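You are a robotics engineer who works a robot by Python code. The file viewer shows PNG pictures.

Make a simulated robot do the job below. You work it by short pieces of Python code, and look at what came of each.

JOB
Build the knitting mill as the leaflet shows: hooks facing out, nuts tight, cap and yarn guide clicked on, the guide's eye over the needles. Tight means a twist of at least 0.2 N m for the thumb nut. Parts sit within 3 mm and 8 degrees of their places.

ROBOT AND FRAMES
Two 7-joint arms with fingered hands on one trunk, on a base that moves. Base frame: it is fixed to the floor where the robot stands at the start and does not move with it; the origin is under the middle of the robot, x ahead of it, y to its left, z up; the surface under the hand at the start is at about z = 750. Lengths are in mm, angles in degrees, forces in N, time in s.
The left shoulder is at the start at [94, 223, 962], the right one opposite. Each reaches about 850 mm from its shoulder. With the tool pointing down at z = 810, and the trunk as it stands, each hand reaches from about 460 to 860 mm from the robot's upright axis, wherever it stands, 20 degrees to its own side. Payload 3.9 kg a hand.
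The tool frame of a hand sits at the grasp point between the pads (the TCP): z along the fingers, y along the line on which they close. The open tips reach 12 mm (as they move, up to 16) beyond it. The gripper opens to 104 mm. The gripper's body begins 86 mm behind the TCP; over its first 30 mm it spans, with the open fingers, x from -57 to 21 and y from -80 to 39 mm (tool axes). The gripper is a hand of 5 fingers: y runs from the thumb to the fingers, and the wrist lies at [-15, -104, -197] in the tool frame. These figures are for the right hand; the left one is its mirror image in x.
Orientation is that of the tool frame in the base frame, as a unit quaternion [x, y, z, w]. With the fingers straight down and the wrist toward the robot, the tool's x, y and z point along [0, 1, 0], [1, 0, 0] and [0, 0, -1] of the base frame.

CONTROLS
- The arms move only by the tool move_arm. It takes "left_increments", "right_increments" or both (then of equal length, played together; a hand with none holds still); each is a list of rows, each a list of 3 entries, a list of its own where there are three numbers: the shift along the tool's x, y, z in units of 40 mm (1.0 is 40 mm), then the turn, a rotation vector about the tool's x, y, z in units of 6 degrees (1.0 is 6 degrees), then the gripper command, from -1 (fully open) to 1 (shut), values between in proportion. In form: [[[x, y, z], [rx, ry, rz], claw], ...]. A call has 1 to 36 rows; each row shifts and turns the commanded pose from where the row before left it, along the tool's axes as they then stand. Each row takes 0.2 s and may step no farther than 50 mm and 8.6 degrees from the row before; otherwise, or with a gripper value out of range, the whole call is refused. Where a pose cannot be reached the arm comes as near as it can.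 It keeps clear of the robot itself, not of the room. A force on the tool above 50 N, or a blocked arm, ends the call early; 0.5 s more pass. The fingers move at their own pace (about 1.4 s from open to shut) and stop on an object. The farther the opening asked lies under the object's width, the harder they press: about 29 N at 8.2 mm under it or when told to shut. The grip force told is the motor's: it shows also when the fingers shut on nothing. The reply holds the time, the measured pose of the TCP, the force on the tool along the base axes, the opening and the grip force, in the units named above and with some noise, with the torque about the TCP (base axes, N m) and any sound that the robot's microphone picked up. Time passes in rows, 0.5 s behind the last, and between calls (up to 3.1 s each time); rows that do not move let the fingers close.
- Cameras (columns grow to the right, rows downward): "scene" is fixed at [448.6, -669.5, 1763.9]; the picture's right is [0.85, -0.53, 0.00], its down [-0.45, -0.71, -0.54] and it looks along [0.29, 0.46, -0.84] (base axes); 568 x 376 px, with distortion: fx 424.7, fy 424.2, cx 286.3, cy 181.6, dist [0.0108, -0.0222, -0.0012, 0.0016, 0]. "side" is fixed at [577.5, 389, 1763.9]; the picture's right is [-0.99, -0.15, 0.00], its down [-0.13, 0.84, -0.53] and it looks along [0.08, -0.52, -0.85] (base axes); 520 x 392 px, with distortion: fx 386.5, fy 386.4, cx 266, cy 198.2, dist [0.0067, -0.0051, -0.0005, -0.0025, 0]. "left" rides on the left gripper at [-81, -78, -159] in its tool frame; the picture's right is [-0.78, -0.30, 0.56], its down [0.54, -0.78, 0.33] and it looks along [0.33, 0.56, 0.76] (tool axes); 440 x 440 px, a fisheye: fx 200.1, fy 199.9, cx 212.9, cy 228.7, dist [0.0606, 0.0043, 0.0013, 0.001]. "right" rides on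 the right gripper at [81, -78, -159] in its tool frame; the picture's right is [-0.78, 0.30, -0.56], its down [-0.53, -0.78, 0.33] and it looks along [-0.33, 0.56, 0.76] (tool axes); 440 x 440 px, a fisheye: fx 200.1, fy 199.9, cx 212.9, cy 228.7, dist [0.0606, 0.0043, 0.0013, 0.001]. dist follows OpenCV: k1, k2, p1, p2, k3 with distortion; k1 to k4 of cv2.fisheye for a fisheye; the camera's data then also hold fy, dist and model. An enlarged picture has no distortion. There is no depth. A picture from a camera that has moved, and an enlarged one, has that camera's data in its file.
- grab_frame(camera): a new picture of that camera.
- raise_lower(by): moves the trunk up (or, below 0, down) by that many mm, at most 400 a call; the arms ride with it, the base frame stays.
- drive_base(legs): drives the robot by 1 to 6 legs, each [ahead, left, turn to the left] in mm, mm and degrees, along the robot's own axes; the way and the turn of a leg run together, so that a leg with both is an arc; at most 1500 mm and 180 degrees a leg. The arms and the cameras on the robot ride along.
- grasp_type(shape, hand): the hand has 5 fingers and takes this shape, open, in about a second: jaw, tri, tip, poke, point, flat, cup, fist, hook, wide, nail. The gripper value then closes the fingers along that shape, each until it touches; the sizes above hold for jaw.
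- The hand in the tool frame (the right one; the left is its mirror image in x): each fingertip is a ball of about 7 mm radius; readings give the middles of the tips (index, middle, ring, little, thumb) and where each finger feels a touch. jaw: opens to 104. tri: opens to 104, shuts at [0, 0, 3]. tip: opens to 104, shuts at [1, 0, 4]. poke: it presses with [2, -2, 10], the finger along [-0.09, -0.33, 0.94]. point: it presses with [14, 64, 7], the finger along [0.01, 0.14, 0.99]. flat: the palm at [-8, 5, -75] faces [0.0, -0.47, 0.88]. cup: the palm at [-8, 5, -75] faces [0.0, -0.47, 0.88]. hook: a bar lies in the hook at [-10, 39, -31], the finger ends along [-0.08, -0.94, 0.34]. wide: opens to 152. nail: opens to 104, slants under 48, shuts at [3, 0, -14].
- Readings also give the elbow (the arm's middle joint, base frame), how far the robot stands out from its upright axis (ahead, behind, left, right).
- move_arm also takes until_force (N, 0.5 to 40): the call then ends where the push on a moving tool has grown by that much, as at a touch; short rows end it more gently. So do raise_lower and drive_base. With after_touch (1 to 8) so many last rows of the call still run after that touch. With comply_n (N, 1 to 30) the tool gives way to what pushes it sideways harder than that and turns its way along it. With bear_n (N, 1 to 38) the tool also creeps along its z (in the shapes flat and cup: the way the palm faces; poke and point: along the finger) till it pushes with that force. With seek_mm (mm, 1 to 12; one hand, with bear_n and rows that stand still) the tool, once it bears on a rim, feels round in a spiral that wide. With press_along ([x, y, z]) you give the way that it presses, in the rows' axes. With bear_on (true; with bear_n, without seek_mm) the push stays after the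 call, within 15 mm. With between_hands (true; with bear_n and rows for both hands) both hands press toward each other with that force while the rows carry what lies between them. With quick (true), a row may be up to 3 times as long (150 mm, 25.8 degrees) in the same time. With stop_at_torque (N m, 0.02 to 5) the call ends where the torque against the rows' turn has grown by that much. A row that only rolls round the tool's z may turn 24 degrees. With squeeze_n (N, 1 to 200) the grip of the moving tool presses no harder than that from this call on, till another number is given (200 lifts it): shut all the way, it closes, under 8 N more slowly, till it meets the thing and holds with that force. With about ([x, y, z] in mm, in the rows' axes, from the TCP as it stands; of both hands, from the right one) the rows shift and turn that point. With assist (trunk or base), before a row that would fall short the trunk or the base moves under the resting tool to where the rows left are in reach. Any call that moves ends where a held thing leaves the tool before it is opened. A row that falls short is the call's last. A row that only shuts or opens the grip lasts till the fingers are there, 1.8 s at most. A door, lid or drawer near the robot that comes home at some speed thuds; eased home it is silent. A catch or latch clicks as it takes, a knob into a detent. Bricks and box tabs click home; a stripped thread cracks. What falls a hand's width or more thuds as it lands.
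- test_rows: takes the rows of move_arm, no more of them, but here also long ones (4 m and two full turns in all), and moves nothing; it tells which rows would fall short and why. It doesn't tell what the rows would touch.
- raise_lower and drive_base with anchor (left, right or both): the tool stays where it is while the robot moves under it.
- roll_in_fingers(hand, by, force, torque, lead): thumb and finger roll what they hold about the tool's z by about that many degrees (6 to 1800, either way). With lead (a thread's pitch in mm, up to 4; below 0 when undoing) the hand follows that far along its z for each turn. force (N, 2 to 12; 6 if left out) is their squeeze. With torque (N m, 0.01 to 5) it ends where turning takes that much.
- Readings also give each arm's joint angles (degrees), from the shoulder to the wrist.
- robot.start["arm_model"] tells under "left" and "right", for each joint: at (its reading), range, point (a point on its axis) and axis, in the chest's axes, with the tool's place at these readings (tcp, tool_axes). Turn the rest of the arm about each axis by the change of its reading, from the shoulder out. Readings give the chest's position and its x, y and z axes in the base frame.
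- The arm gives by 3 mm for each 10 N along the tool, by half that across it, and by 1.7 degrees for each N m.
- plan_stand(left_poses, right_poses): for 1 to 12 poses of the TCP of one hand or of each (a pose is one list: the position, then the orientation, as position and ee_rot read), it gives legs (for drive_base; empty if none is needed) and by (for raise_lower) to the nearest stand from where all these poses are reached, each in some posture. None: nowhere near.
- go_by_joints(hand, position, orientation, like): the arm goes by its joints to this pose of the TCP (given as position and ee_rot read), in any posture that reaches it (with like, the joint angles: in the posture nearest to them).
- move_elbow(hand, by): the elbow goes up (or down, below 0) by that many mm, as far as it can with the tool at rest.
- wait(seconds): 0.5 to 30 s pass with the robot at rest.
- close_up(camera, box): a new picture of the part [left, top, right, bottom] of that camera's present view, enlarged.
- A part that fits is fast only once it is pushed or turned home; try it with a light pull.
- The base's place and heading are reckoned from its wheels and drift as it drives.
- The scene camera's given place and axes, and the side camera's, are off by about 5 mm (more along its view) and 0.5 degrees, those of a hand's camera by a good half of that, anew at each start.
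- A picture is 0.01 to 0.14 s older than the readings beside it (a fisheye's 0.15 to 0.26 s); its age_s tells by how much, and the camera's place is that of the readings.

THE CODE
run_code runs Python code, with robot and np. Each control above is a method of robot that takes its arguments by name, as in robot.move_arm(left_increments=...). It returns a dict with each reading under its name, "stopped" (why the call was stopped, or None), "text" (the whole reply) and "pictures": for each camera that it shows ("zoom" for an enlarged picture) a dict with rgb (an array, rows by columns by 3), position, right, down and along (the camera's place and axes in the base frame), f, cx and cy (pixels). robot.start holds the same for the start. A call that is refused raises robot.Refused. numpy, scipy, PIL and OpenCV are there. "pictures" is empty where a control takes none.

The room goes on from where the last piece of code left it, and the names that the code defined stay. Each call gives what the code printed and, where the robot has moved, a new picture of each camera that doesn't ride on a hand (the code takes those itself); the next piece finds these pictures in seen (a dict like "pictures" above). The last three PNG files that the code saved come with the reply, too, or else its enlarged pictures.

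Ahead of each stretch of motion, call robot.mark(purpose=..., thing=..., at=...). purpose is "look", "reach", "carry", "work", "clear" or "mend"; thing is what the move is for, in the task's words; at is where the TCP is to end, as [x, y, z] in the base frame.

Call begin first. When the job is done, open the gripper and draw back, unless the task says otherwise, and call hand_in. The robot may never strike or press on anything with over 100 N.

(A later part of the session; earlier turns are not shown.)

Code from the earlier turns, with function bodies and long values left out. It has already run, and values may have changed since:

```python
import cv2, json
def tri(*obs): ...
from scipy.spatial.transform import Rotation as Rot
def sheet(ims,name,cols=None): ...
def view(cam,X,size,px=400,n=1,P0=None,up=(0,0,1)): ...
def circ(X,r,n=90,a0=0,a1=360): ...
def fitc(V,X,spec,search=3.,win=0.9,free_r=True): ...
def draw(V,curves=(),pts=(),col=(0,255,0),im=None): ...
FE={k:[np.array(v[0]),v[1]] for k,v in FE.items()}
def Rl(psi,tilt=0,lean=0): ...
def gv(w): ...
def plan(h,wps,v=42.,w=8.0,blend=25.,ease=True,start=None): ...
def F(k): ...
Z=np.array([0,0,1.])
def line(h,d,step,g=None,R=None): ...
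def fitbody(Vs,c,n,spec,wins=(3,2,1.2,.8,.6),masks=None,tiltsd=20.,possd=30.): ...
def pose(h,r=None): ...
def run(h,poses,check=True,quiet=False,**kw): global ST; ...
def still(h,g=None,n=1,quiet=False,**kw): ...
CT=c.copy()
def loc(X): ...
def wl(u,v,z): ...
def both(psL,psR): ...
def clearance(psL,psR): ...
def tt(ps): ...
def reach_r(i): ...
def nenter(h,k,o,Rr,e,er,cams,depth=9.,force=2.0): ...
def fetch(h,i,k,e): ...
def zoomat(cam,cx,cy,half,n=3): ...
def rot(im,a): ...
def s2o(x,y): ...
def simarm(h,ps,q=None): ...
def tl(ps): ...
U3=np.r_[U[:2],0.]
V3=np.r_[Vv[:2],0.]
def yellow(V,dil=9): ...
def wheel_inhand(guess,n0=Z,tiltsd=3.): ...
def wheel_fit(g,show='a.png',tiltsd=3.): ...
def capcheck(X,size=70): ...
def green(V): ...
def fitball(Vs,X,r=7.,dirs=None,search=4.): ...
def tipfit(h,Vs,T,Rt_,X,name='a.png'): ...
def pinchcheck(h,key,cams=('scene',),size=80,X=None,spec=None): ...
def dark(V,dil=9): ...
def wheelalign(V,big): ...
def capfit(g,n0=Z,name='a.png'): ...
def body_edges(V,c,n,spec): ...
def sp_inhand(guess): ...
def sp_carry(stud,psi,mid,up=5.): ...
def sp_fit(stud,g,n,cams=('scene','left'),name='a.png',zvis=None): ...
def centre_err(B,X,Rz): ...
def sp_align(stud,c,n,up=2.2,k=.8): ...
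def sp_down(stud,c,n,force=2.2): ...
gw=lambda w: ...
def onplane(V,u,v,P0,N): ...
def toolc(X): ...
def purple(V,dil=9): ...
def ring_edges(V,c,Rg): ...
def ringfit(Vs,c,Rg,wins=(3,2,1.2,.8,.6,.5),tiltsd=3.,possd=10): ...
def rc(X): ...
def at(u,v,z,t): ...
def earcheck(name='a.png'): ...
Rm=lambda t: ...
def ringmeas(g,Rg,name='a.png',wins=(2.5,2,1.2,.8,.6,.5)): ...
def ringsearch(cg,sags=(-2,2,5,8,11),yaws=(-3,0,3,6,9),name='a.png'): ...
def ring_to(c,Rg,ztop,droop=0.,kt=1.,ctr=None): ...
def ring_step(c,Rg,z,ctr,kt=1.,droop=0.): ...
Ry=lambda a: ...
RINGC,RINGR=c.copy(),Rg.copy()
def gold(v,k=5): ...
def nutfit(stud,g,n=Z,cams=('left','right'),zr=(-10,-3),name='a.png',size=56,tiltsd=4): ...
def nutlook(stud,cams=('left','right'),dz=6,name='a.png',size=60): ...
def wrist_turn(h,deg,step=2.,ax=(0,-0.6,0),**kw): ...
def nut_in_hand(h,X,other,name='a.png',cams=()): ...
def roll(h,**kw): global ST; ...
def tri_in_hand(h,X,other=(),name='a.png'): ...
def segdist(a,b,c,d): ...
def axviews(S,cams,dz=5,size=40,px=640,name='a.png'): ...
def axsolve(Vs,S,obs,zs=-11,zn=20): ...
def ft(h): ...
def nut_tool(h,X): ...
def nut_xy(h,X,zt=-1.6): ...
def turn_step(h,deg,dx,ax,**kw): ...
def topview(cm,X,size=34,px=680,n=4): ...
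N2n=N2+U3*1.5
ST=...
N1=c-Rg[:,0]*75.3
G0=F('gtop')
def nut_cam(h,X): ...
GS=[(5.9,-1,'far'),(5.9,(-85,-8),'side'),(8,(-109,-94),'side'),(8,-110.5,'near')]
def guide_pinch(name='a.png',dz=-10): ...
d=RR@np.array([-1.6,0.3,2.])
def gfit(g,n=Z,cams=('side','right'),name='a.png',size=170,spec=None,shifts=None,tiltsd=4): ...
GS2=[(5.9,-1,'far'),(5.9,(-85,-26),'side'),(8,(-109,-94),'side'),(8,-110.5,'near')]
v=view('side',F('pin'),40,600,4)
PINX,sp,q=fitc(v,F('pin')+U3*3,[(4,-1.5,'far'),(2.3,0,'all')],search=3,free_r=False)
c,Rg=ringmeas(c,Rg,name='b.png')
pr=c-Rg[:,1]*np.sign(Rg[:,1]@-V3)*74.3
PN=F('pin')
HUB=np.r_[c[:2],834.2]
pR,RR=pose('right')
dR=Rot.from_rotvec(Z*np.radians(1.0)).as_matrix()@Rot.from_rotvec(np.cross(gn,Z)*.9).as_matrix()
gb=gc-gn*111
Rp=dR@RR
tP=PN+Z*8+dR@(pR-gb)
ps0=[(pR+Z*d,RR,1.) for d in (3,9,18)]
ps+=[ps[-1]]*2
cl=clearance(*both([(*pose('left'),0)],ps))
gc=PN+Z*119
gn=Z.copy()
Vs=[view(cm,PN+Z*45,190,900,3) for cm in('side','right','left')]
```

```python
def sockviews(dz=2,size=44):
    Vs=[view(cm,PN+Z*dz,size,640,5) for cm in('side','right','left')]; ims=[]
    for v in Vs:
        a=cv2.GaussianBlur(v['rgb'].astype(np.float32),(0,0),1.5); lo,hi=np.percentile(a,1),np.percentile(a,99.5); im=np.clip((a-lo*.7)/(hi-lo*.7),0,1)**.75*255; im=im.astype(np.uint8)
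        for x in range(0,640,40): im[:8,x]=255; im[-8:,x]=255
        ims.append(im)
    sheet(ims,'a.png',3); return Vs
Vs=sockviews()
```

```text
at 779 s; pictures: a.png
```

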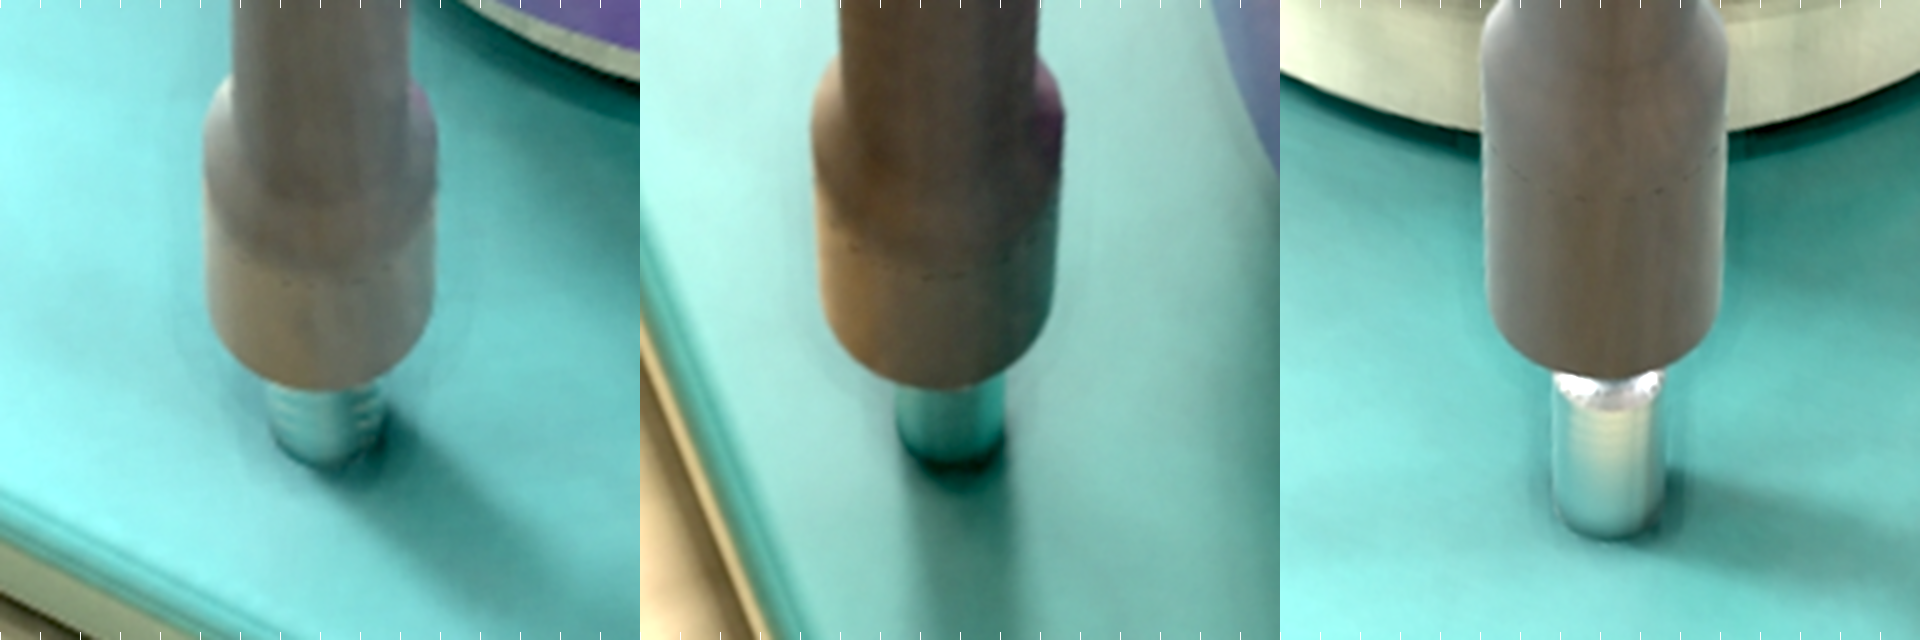

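```python
pR,RR=pose('right'); d=-U3*.3-V3*.8
robot.mark(purpose='carry',thing='yarn guide',at=[float(x) for x in pR+d-Z*24])
zs=[1.5,3,4.5,6,7,8,9,10,11,12.2,13.4,14.6,15.8,17,18,19,20,21,22,23,24,25,26]
run('right',[(pR+d*min(1,(i+1)/2)-Z*z,RR,1.) for i,z in enumerate(zs)],check=False,until_force=2.8)
print(ST['text'].split('chest axes')[-1].split(']]',1)[-1])
Vs=sockviews(dz=-5,size=50)
```

```text
right t 783.8 p [589.9 -22.  873.8] psi 23.2 z [ 1.1 -0.2] F [0.5, 2.4, -0.2]  T [0.01, 0.0, 0.04] w 9.0 gf 6.2 ['right_touch: [[1.2, 5.8, 3.8], -, -, -, [1.4, -5.7, 3.0]]', 'heard: snap', 'stopped in row 23 (right hand): FORCE; ']
   meas-cmd [0.4  0.92 0.  ] [-0.12 -0.08  0.13] rows 23

heard: snap
stopped in row 23 (right hand): the force on the tool changed by as much as was asked; the commanded pose now lies on the row's line, as far along as the tool got
at 784 s; pictures: scene, side, a.png
```

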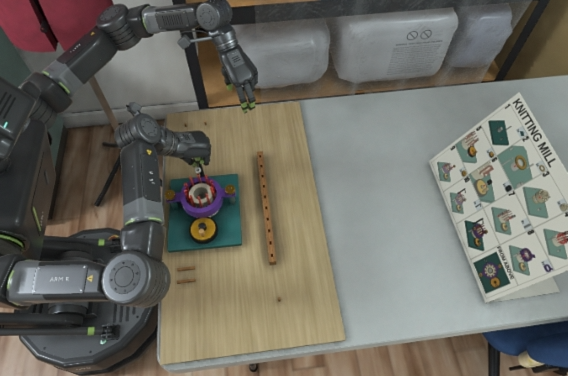

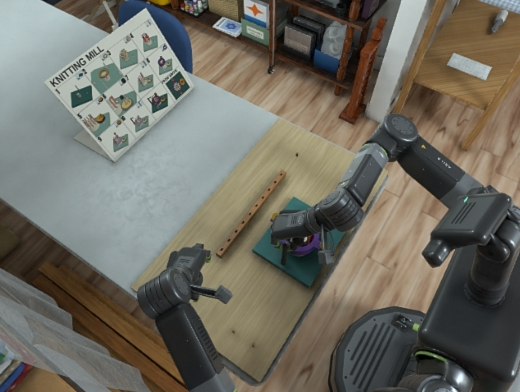

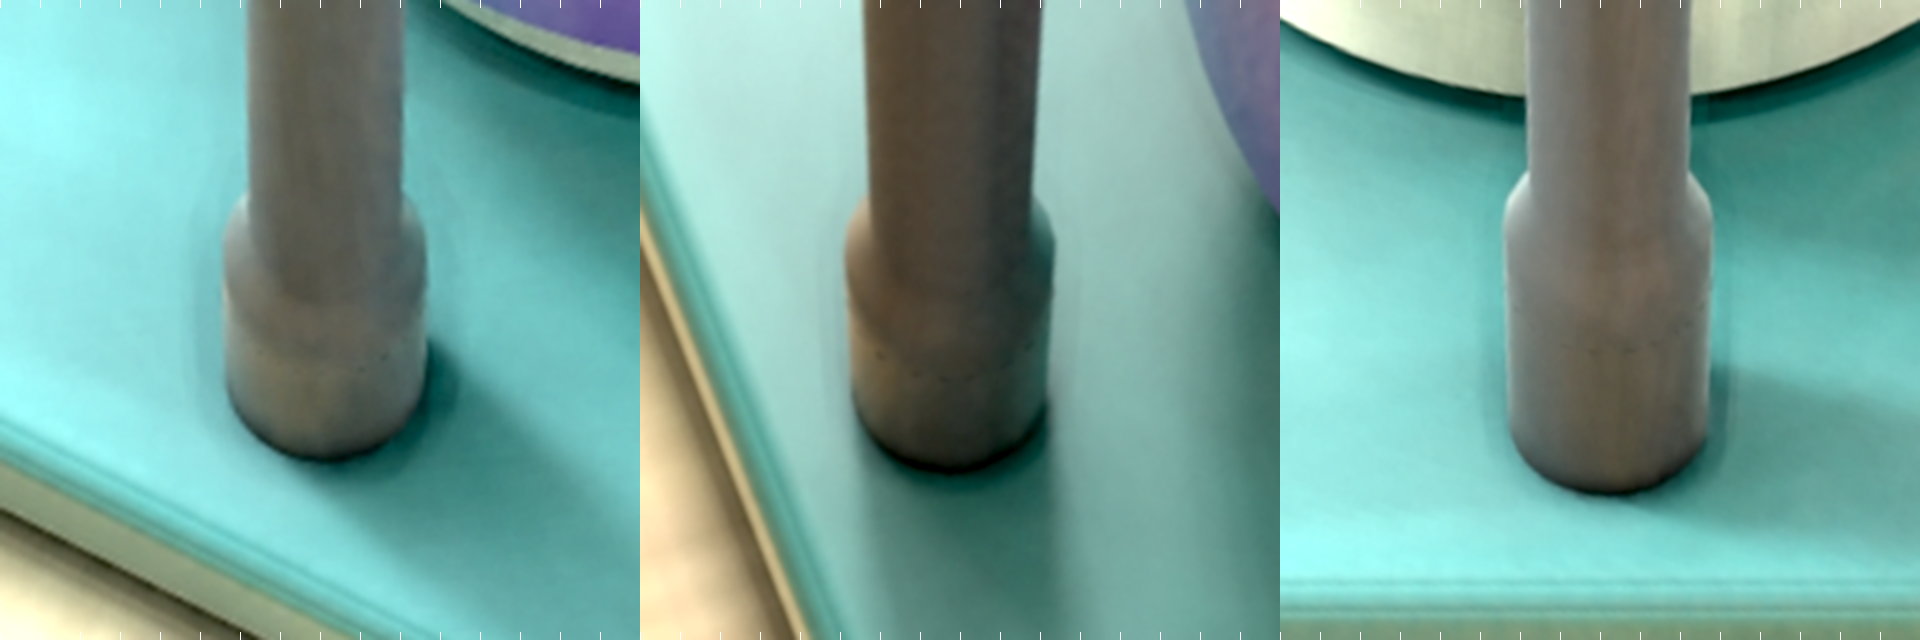

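```python
pR,RR=pose('right')
robot.mark(purpose='work',thing='yarn guide',at=[float(x) for x in pR+Z*1.5])
v0=view('left',PN-Z*8,50,640,4)
run('right',line('right',Z*4,0.5),check=False,until_force=3.0)
print(ST['text'].split('chest axes')[-1].split(']]',1)[-1])
v1=view('left',PN-Z*8,50,640,4)
GT=np.r_[PN[:2],889.]; ed=(HUB-PN)*[1,1,0]; ed/=np.linalg.norm(ed); EY=GT+ed*34.3-Z*2.4
Vs=[view('scene',GT+ed*20,80,600,4),view('left',GT+ed*20,80,600,4)]
sheet([np.clip(255*(v['rgb']/90.)**.7,0,255).astype(np.uint8) for v in (v0,v1)],'b.png',2)
sheet([draw(v,[circ(EY,7,20),circ(GT-Z,5.9,16)]) for v in Vs],'a.png',2)
```

```text
right t 785.3 p [589.7 -21.7 873.9] psi 23.1 z [ 1.1 -0.2] F [0.7, 2.4, -0.7]  T [0.04, 0.01, -0.01] w 9.4 gf 6.9 ['right_touch: [[1.0, 7.2, 3.6], -, -, -, [0.4, -5.0, 2.9]]', 'stopped in row 5 (right hand): FORCE; ']
   meas-cmd [0.2  1.22 0.  ] [-0.12 -0.08 -0.03] rows 8

stopped in row 5 (right hand): the force on the tool changed by as much as was asked; the commanded pose now lies on the row's line, as far along as the tool got
at 785 s; pictures: scene, side, b.png, a.png
```

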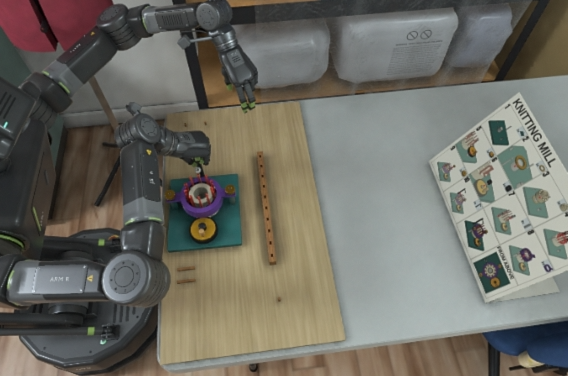

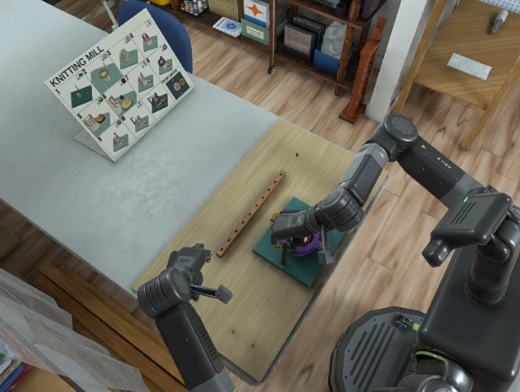

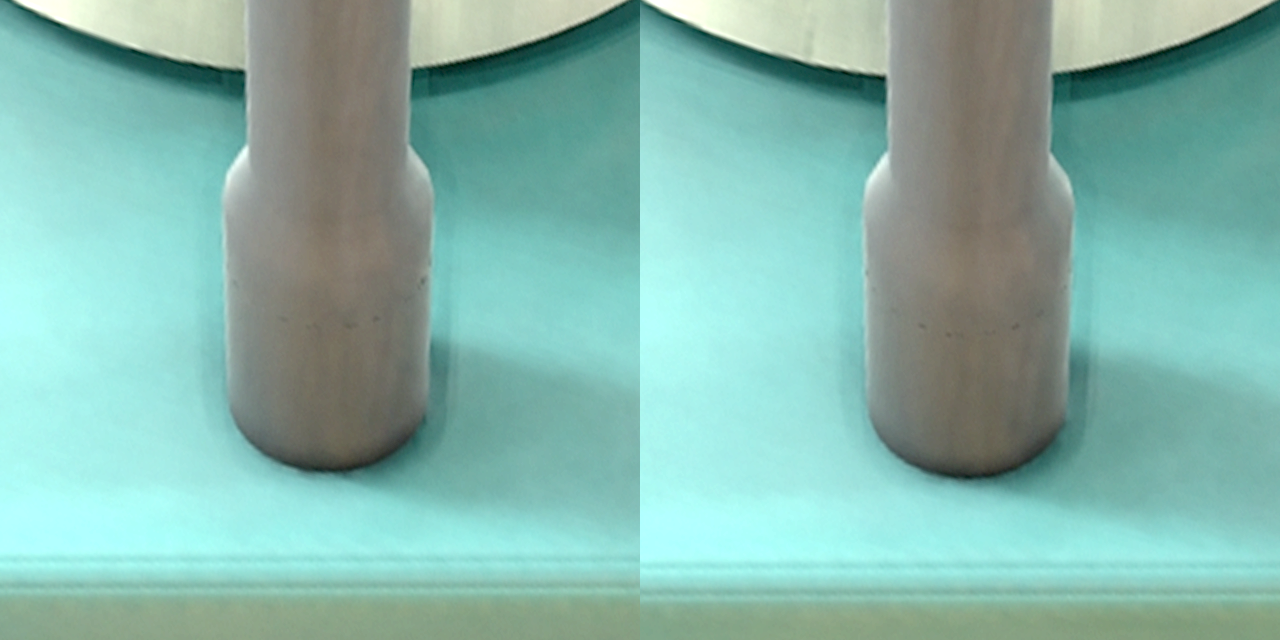

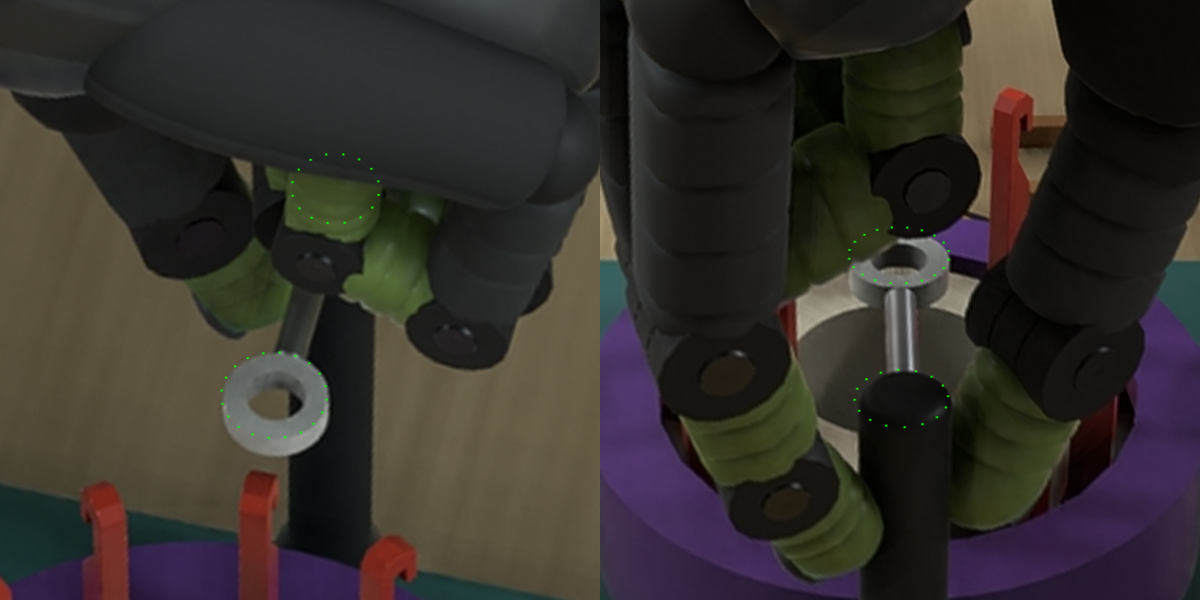

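```python
pR,RR=pose('right'); home=wl(500,-250,940)
robot.mark(purpose='clear',thing='yarn guide',at=[float(x) for x in home])
still('right',gv(28),1)
if ST['right_gripper_width']>22 and ST['right_finger_force']<1:
    ps=[(pR+Z*z,RR,gv(28)) for z in (5,15,28)]
    ps+=plan('right',[(pR+Z*68,RR,gv(36)),(wl(505,-60,955),Rl(24),gv(60)),(home,Rl(25),gv(85))],v=34,start=(ps[-1][0],RR))
    run('right',ps)
Vs=[view('scene',CT+Z*0,250,950,4),view('side',CT+Z*0,250,950,4)]
sheet([np.clip(255*(v['rgb']/255.)**.8,0,255).astype(np.uint8) for v in Vs],'a.png',2)
```

```text
right t 787.1 p [589.5 -22.6 875.9] psi 23.1 z [ 1.1 -0.2] F [-0.1, 0.2, -1.0] [0.01, 0.51, -0.24] T [0.0, -0.01, 0.01] w 26.6 gf 0.1 []
   meas-cmd [0.   0.32 2.  ] [-0.12 -0.08 -0.03] rows 1
right t 791.2 p [ 443.6 -310.9  942.1] psi 25.0 z [ 0.2 -0.2] F [-0.2, -0.4, -0.1]  T [0.02, 0.01, 0.0] w 87.3 gf 0.0 []
   meas-cmd [-0.12 -0.42  2.1 ] [-0.16 -0.16  0.02] rows 15
at 791 s; pictures: scene, side, a.png
```

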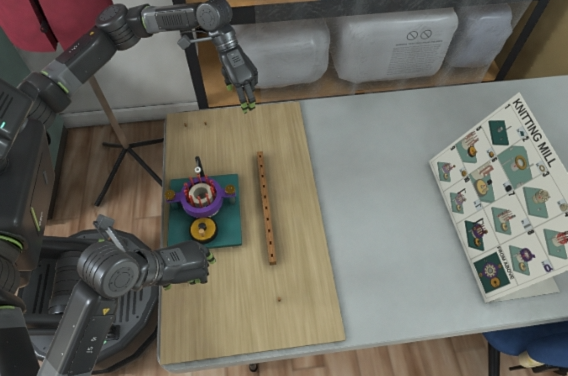

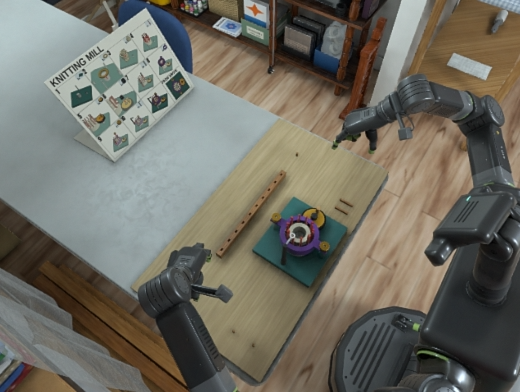

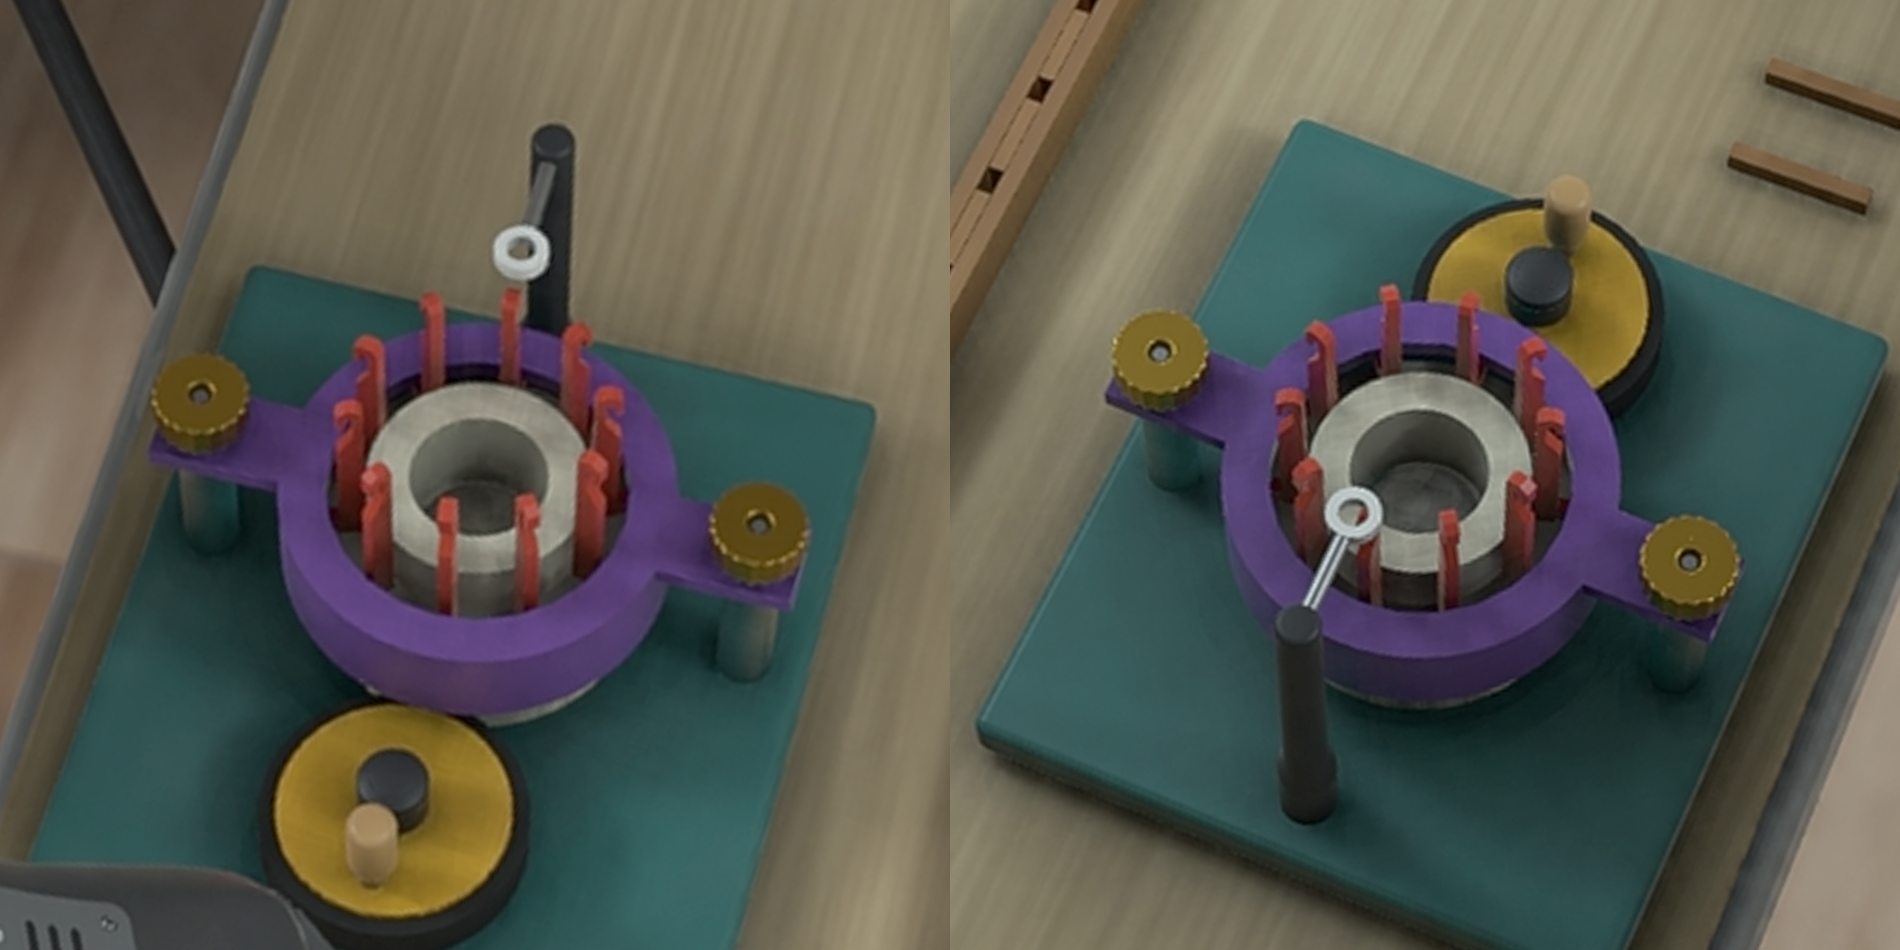

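```python
obs=[((432,297),(1450,513)),((511,293),(1358,515)),((577,327),(1308,463)),((610,392),(1290,393)),((592,457),(1321,326)),((527,498),(1389,289)),((448,500),(1469,297)),((375,468),(1531,343)),((348,404),(1550,413)),((368,341),(1521,478))]
for a,b in obs:
    X,e=tri((Vs[0],*a),(Vs[1],b[0]-950,b[1])); d=loc(X)-loc(HUB); print('needle ang %.0f r %.1f z %.1f'%(np.degrees(np.arctan2(d[1],d[0])),np.hypot(*d[:2]),X[2]),e)
X,e=tri((Vs[0],521,249),(Vs[1],1354-950,511)); G,e2=tri((Vs[0],553,144),(Vs[1],1298-950,624)); print('eye',loc(X)-loc(HUB),X[2],e,'guide top',loc(G)-loc(PN),G[2],e2)
a=(X-G)[:2]; b=(HUB-G)[:2]; print('eye off the hub line: %.1f deg'%np.degrees(np.arctan2(a[0]*b[1]-a[1]*b[0],a@b)))
X,e=tri((Vs[0],393,778),(Vs[1],1539-950,279)); print('cap top z',X[2],e)
for a,b in (((200,394),(1689,559)),((759,523),(1160,351))):
    X,e=tri((Vs[0],*a),(Vs[1],b[0]-950,b[1])); print('nut top',loc(X)-loc(HUB),X[2],e)
sheet([topview('side',N1,px=600),topview('side',N2n,px=600),topview('scene',N2n,px=600)],'a.png',3)
Vz=[view('left',HUB+Z*15,150,900,4),view('right',HUB+Z*15,170,900,4)]
sheet([np.clip(255*(v['rgb']/255.)**.7,0,255).astype(np.uint8) for v in Vz],'b.png',2)
```

```text
needle ang 125 r 33.5 z 877.3 [0.16, 0.16]
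needle ang 88 r 35.5 z 875.2 [1.37, 1.37]
needle ang 55 r 33.8 z 876.7 [0.2, 0.2]
needle ang 19 r 33.6 z 875.8 [0.03, 0.03]
needle ang -17 r 33.6 z 876.4 [0.12, 0.12]
needle ang -54 r 32.9 z 877.4 [0.53, 0.53]
needle ang -90 r 32.0 z 877.4 [0.06, 0.06]
needle ang -127 r 33.1 z 876.2 [0.51, 0.51]
needle ang -164 r 33.2 z 876.1 [0.31, 0.31]
needle ang 161 r 33.7 z 876.1 [0.27, 0.27]
eye [ 1.09 40.72 53.26] 887.4628259352136 [0.15, 0.15] guide top [-0.18 -0.58 94.48] 888.6013457815129 [0.16, 0.16]
eye off the hub line: -0.5 deg
cap top z 813.6638061945197 [0.19, 0.19]
nut top [-75.95   2.19  13.69] 847.8907373305366 [0.34, 0.34]
nut top [75.14 -1.1  13.66] 847.8642942723617 [0.19, 0.19]
at 791 s; pictures: a.png, b.png
```

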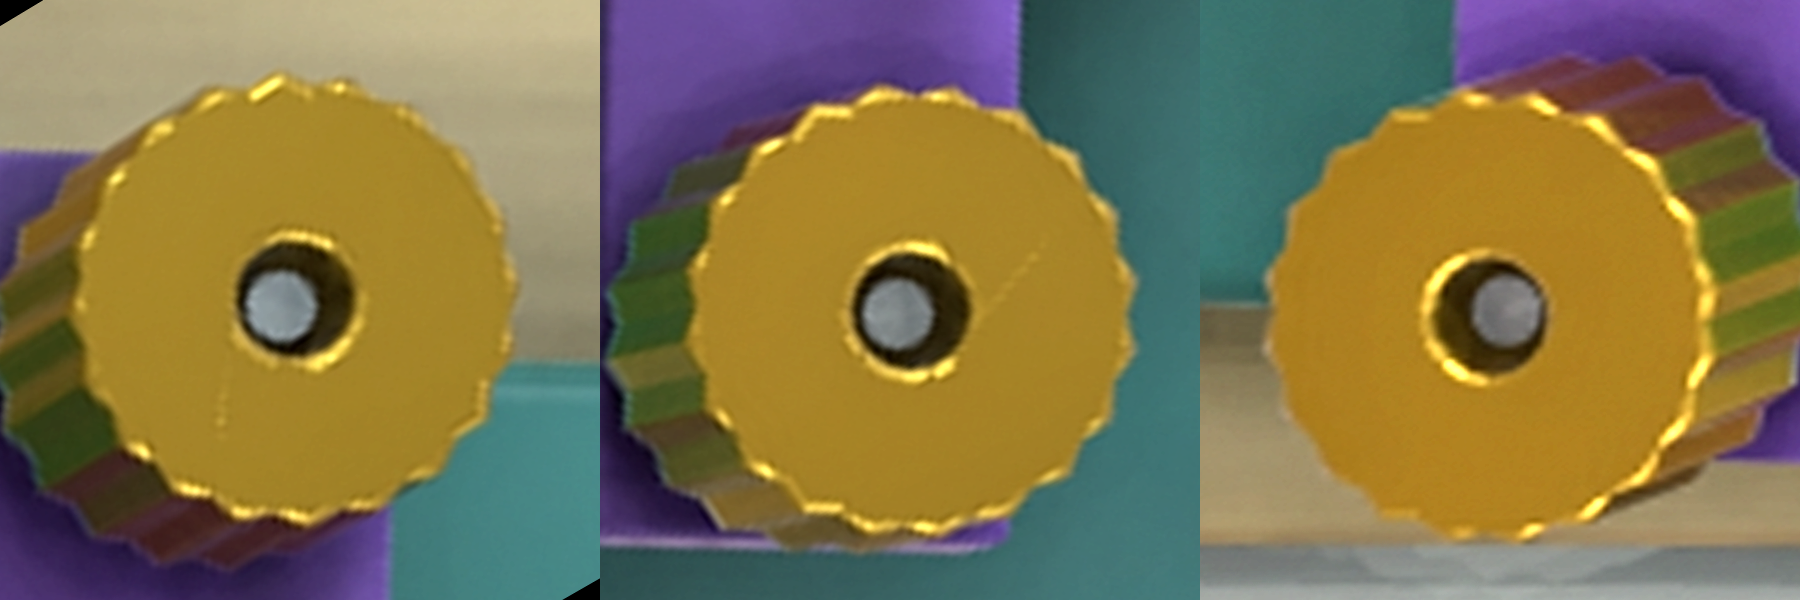

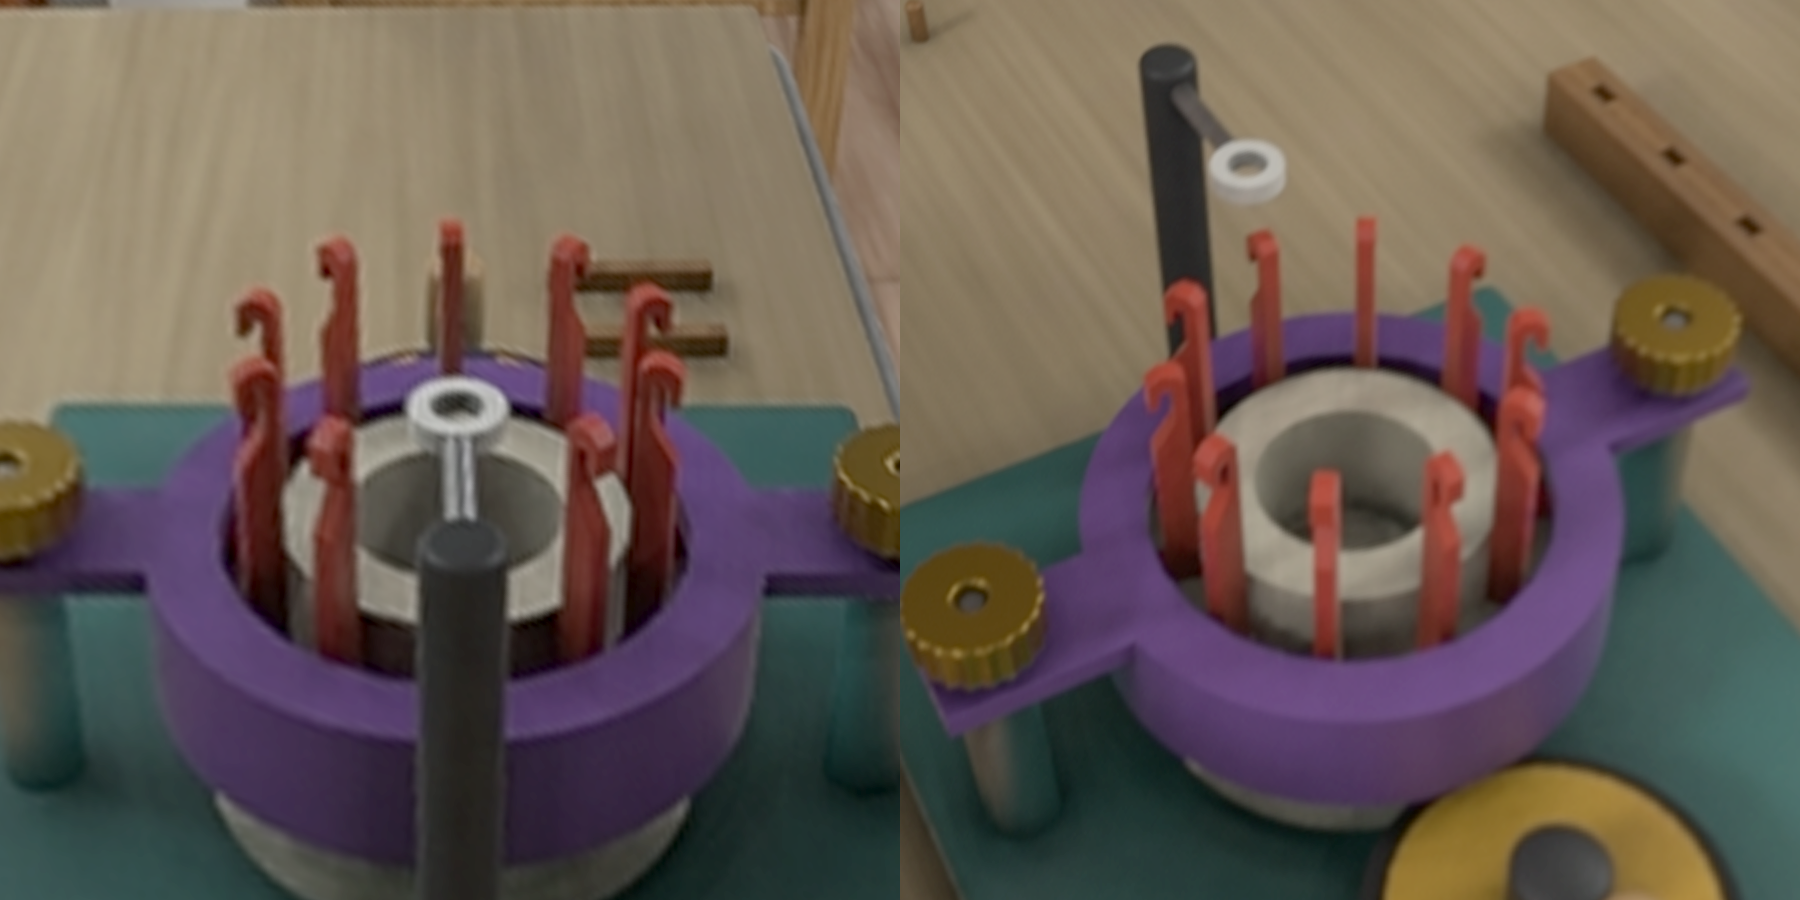

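Request:
hand_in()

```text
Handed in.
```

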